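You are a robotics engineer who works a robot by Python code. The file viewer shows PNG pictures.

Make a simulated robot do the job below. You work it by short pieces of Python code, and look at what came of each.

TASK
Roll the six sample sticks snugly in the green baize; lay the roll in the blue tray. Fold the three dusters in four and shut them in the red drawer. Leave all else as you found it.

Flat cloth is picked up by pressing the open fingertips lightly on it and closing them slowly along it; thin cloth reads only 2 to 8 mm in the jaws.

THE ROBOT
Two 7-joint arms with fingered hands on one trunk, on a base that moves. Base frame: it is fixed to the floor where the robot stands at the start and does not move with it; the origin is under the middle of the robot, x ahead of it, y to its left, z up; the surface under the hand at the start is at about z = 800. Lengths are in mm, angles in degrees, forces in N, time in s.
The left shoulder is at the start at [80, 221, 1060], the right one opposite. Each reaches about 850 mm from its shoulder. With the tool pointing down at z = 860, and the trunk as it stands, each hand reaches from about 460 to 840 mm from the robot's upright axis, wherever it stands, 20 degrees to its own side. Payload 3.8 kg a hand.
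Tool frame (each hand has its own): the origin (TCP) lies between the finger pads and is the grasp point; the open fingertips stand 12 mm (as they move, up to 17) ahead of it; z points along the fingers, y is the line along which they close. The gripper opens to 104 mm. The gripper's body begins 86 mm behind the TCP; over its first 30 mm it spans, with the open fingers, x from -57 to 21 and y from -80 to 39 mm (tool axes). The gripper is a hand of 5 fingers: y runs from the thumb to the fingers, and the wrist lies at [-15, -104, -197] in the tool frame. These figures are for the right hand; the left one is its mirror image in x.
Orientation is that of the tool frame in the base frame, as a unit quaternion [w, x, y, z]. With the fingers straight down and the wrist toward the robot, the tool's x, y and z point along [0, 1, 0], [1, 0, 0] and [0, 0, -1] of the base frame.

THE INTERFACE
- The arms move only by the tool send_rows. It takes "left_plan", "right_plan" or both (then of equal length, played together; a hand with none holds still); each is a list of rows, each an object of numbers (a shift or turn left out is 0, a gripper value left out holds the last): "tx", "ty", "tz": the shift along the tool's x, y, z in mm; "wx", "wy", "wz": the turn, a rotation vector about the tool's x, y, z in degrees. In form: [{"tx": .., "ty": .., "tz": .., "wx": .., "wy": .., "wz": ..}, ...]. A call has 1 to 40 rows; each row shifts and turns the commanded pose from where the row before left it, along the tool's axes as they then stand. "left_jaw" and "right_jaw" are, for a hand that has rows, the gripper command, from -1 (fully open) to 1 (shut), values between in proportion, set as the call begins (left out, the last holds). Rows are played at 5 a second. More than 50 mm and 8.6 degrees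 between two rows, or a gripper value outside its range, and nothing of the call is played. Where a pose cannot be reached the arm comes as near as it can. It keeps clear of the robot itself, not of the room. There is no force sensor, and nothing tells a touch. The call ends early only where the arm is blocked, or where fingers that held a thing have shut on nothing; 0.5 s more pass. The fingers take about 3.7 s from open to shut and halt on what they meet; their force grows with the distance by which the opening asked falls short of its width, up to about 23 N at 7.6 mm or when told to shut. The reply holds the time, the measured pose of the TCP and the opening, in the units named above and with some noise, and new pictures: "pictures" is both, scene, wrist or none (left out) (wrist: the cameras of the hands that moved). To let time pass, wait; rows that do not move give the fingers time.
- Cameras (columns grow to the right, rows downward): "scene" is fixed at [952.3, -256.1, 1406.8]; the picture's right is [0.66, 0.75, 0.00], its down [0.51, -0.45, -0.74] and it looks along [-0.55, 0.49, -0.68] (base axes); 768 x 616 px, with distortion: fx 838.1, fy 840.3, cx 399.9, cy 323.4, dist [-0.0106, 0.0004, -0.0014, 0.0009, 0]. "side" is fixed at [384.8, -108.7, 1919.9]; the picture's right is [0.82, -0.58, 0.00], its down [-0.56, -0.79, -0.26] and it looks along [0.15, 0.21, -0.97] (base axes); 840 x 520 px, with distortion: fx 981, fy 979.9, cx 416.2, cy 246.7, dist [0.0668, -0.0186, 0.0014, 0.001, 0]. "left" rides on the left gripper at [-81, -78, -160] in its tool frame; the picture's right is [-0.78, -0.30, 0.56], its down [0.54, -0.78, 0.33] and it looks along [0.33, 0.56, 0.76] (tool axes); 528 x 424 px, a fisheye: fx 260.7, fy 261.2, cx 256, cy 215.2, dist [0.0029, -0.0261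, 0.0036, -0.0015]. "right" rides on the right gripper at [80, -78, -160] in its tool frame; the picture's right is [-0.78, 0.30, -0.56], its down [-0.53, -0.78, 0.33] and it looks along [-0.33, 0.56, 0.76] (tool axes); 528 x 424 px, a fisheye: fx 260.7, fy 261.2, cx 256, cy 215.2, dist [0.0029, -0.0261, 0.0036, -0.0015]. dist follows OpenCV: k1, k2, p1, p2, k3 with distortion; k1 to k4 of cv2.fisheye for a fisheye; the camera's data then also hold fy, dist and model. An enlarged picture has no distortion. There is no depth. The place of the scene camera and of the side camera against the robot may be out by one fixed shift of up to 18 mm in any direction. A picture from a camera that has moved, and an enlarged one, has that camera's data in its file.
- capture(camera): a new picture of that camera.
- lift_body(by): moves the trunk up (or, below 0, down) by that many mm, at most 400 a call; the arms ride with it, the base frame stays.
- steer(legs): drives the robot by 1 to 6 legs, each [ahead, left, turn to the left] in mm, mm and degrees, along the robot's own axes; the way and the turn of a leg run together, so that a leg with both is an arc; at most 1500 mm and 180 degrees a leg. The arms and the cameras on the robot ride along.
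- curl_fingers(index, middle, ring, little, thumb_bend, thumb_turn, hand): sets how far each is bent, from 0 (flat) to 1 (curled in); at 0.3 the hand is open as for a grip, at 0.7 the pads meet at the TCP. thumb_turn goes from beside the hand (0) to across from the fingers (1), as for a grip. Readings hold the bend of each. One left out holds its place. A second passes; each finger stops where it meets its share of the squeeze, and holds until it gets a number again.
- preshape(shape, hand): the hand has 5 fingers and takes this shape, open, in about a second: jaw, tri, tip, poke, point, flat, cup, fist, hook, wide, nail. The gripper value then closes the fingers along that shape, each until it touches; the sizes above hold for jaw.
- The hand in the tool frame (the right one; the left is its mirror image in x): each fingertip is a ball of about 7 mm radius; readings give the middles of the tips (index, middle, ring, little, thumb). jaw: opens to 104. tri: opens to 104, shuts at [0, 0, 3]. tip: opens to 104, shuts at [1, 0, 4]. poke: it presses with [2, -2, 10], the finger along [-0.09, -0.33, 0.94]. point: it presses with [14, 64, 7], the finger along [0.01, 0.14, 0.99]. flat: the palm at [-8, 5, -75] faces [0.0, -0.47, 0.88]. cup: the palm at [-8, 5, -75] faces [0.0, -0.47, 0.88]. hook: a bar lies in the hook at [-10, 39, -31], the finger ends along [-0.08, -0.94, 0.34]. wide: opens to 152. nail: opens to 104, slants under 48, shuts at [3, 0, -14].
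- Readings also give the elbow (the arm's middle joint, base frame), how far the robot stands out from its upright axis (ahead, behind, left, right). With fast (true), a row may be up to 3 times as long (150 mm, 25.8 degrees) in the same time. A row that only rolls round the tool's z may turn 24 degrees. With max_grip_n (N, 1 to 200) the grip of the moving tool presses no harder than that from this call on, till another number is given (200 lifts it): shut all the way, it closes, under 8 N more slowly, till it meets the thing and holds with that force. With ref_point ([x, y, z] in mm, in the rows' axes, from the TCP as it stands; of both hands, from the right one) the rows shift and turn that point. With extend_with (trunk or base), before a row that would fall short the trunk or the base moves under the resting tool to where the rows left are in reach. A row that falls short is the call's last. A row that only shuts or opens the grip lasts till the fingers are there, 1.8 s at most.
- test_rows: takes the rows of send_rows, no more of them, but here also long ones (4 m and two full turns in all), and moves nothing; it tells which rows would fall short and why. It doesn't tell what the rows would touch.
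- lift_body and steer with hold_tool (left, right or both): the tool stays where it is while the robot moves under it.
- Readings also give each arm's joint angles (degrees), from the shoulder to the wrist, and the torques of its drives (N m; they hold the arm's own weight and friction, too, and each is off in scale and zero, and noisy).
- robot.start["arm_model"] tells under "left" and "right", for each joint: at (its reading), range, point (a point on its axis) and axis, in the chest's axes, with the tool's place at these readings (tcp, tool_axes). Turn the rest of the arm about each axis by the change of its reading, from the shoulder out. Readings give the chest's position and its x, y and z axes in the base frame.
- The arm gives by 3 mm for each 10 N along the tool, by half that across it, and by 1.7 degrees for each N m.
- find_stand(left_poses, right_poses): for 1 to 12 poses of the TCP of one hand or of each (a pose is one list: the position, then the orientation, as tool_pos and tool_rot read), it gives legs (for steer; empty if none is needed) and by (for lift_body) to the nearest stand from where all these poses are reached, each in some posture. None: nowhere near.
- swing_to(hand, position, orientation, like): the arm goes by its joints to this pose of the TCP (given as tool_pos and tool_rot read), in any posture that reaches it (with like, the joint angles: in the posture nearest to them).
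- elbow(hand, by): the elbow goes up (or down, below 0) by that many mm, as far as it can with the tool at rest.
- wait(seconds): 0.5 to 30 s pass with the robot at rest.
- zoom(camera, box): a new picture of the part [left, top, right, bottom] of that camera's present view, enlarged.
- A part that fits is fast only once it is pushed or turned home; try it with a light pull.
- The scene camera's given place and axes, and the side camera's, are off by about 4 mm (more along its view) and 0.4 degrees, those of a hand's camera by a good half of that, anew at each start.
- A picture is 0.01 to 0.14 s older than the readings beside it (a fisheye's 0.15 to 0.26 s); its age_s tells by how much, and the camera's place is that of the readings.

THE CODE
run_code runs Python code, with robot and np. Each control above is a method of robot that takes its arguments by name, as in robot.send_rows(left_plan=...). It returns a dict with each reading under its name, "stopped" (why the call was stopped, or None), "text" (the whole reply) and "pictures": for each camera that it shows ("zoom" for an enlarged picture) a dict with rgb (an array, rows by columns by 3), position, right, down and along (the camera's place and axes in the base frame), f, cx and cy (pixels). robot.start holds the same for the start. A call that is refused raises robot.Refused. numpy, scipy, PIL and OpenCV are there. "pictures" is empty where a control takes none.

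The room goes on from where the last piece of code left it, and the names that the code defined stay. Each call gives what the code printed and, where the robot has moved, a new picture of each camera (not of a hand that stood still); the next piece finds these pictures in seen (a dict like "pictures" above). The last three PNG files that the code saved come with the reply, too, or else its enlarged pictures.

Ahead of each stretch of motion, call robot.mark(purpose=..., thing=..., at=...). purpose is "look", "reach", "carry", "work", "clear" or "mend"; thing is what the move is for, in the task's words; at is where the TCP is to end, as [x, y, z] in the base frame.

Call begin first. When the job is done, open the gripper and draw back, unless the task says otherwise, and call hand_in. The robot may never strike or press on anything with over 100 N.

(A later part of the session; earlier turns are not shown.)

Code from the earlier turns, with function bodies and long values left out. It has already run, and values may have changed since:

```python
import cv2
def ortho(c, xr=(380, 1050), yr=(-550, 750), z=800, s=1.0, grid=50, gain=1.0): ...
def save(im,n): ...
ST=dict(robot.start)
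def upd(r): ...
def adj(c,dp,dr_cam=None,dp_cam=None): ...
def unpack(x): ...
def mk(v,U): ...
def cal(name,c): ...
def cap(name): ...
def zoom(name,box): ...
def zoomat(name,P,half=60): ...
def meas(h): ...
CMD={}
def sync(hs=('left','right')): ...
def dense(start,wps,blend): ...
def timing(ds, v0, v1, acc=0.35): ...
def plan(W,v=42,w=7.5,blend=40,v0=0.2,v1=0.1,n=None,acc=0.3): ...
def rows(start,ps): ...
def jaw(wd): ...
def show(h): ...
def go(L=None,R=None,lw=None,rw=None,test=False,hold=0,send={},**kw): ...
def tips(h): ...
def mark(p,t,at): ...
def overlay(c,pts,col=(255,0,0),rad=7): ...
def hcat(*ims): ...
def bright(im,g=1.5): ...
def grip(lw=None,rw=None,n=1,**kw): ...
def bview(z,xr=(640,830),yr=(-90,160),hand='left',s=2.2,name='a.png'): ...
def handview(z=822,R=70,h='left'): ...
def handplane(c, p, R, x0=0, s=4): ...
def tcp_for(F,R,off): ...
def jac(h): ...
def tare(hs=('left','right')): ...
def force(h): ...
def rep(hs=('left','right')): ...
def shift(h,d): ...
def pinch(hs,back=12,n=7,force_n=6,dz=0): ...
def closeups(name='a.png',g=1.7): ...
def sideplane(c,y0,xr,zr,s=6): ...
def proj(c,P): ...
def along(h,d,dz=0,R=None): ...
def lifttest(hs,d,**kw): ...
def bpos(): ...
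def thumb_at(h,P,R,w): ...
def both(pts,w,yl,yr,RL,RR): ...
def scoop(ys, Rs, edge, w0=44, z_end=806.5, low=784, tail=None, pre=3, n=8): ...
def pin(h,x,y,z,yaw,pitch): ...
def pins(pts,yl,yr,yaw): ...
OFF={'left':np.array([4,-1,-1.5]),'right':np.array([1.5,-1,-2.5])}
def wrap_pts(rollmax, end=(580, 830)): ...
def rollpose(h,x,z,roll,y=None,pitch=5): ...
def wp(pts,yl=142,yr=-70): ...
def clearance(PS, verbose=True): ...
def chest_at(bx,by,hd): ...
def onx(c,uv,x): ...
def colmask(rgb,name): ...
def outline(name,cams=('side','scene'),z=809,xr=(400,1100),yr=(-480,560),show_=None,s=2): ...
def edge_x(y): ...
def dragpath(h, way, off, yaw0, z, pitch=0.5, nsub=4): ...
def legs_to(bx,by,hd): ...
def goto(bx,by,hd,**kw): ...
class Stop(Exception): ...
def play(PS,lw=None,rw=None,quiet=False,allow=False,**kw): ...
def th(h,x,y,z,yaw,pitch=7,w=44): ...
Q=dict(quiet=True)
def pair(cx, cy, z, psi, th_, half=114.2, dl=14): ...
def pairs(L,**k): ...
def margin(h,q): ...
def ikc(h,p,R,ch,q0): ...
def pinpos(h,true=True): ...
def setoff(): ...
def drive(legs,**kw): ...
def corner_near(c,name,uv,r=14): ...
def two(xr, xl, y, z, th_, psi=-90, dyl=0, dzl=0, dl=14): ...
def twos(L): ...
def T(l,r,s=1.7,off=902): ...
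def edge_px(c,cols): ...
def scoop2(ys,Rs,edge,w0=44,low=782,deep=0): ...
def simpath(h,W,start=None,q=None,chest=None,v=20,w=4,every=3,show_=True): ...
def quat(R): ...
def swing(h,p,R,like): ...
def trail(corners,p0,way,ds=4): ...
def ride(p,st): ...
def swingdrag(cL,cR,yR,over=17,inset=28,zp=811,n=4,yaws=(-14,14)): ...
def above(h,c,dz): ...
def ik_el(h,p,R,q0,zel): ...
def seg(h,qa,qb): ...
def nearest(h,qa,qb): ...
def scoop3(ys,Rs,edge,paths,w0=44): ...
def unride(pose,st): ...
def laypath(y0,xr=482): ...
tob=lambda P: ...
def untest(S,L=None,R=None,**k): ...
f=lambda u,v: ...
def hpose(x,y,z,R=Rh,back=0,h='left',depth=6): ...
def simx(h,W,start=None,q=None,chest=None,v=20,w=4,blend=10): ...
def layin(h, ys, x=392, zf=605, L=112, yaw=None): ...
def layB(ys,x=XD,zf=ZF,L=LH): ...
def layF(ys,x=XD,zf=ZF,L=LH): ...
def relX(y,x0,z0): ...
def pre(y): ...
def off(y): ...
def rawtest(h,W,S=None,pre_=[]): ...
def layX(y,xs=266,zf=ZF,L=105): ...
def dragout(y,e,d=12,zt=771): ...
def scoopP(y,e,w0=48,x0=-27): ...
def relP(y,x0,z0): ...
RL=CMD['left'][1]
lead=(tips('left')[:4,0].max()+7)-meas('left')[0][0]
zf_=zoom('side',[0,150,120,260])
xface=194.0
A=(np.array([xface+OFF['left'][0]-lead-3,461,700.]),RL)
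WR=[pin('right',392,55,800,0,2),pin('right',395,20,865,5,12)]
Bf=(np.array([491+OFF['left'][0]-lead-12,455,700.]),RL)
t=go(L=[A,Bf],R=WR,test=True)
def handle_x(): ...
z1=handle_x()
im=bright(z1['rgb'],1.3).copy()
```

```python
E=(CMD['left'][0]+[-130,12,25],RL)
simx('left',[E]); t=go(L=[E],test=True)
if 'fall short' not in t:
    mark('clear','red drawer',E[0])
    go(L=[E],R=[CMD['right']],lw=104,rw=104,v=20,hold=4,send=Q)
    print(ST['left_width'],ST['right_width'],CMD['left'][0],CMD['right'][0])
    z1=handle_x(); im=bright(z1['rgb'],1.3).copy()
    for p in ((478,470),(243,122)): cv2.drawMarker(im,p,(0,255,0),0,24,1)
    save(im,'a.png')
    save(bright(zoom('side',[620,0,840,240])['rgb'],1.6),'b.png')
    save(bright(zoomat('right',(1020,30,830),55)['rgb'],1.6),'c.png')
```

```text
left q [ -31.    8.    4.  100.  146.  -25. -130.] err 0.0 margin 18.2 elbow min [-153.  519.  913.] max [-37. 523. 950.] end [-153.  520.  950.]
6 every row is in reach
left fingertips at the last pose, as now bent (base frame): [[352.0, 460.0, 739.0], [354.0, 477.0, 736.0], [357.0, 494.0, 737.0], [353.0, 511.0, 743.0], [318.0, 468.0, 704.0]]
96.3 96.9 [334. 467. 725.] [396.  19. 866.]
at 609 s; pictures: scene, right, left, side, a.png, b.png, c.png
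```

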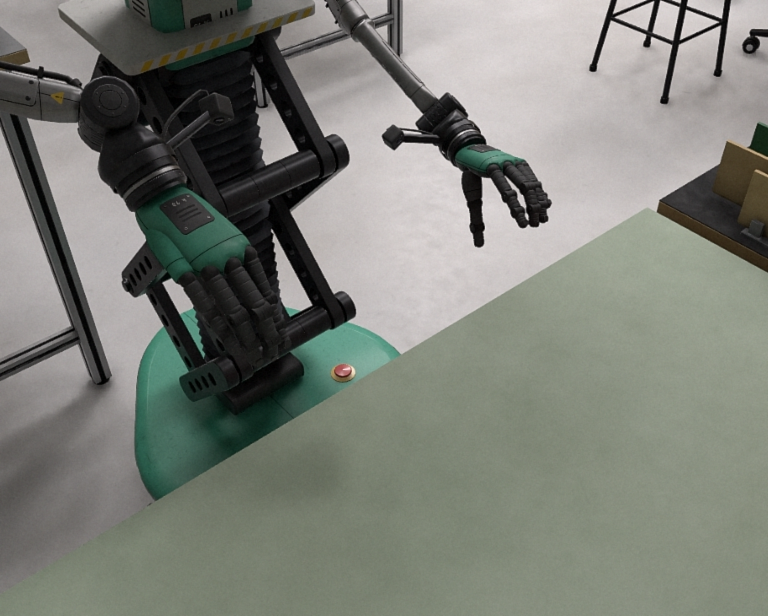

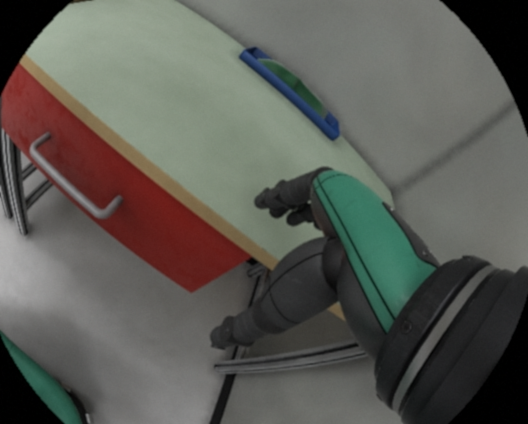

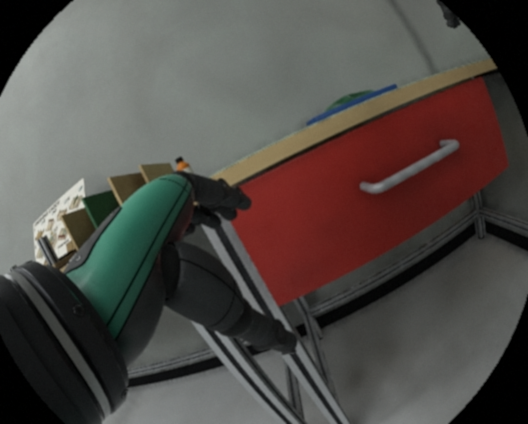

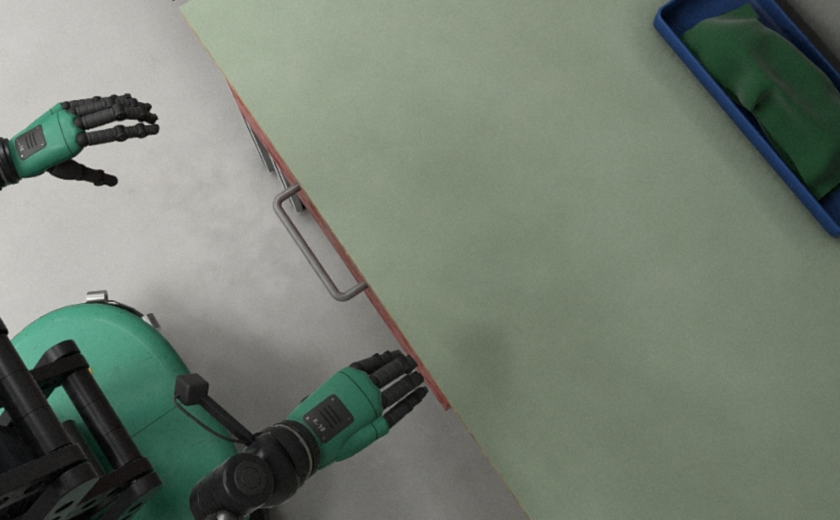

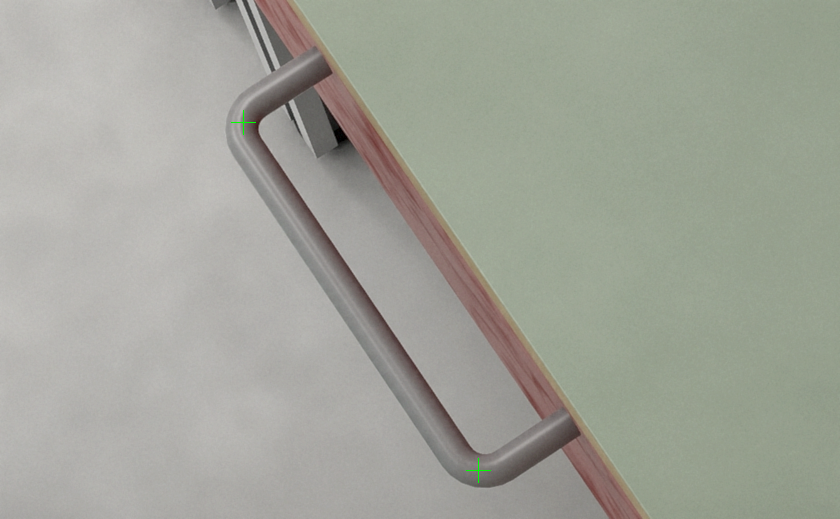

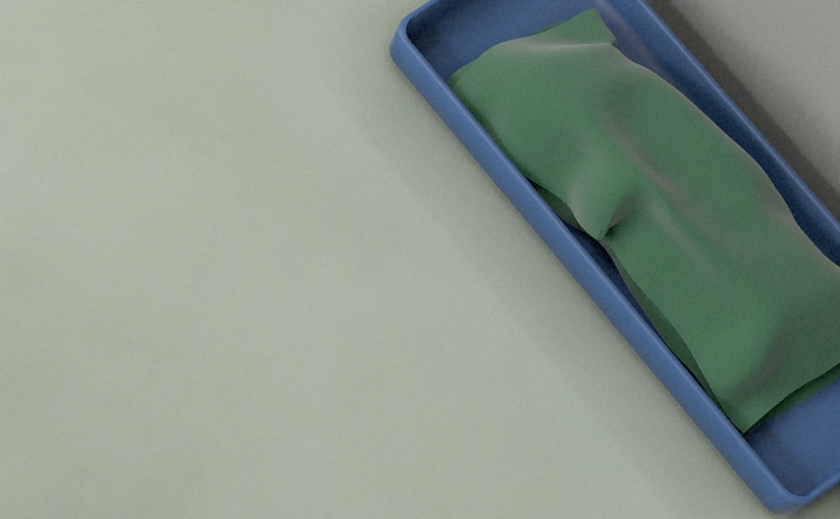

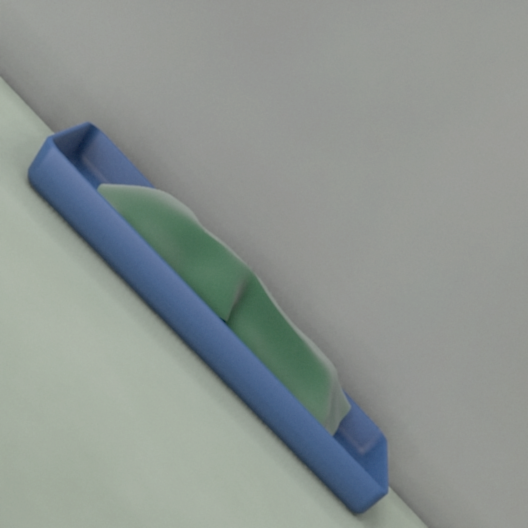

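Request:
hand_in()

```text
Handed in.
```

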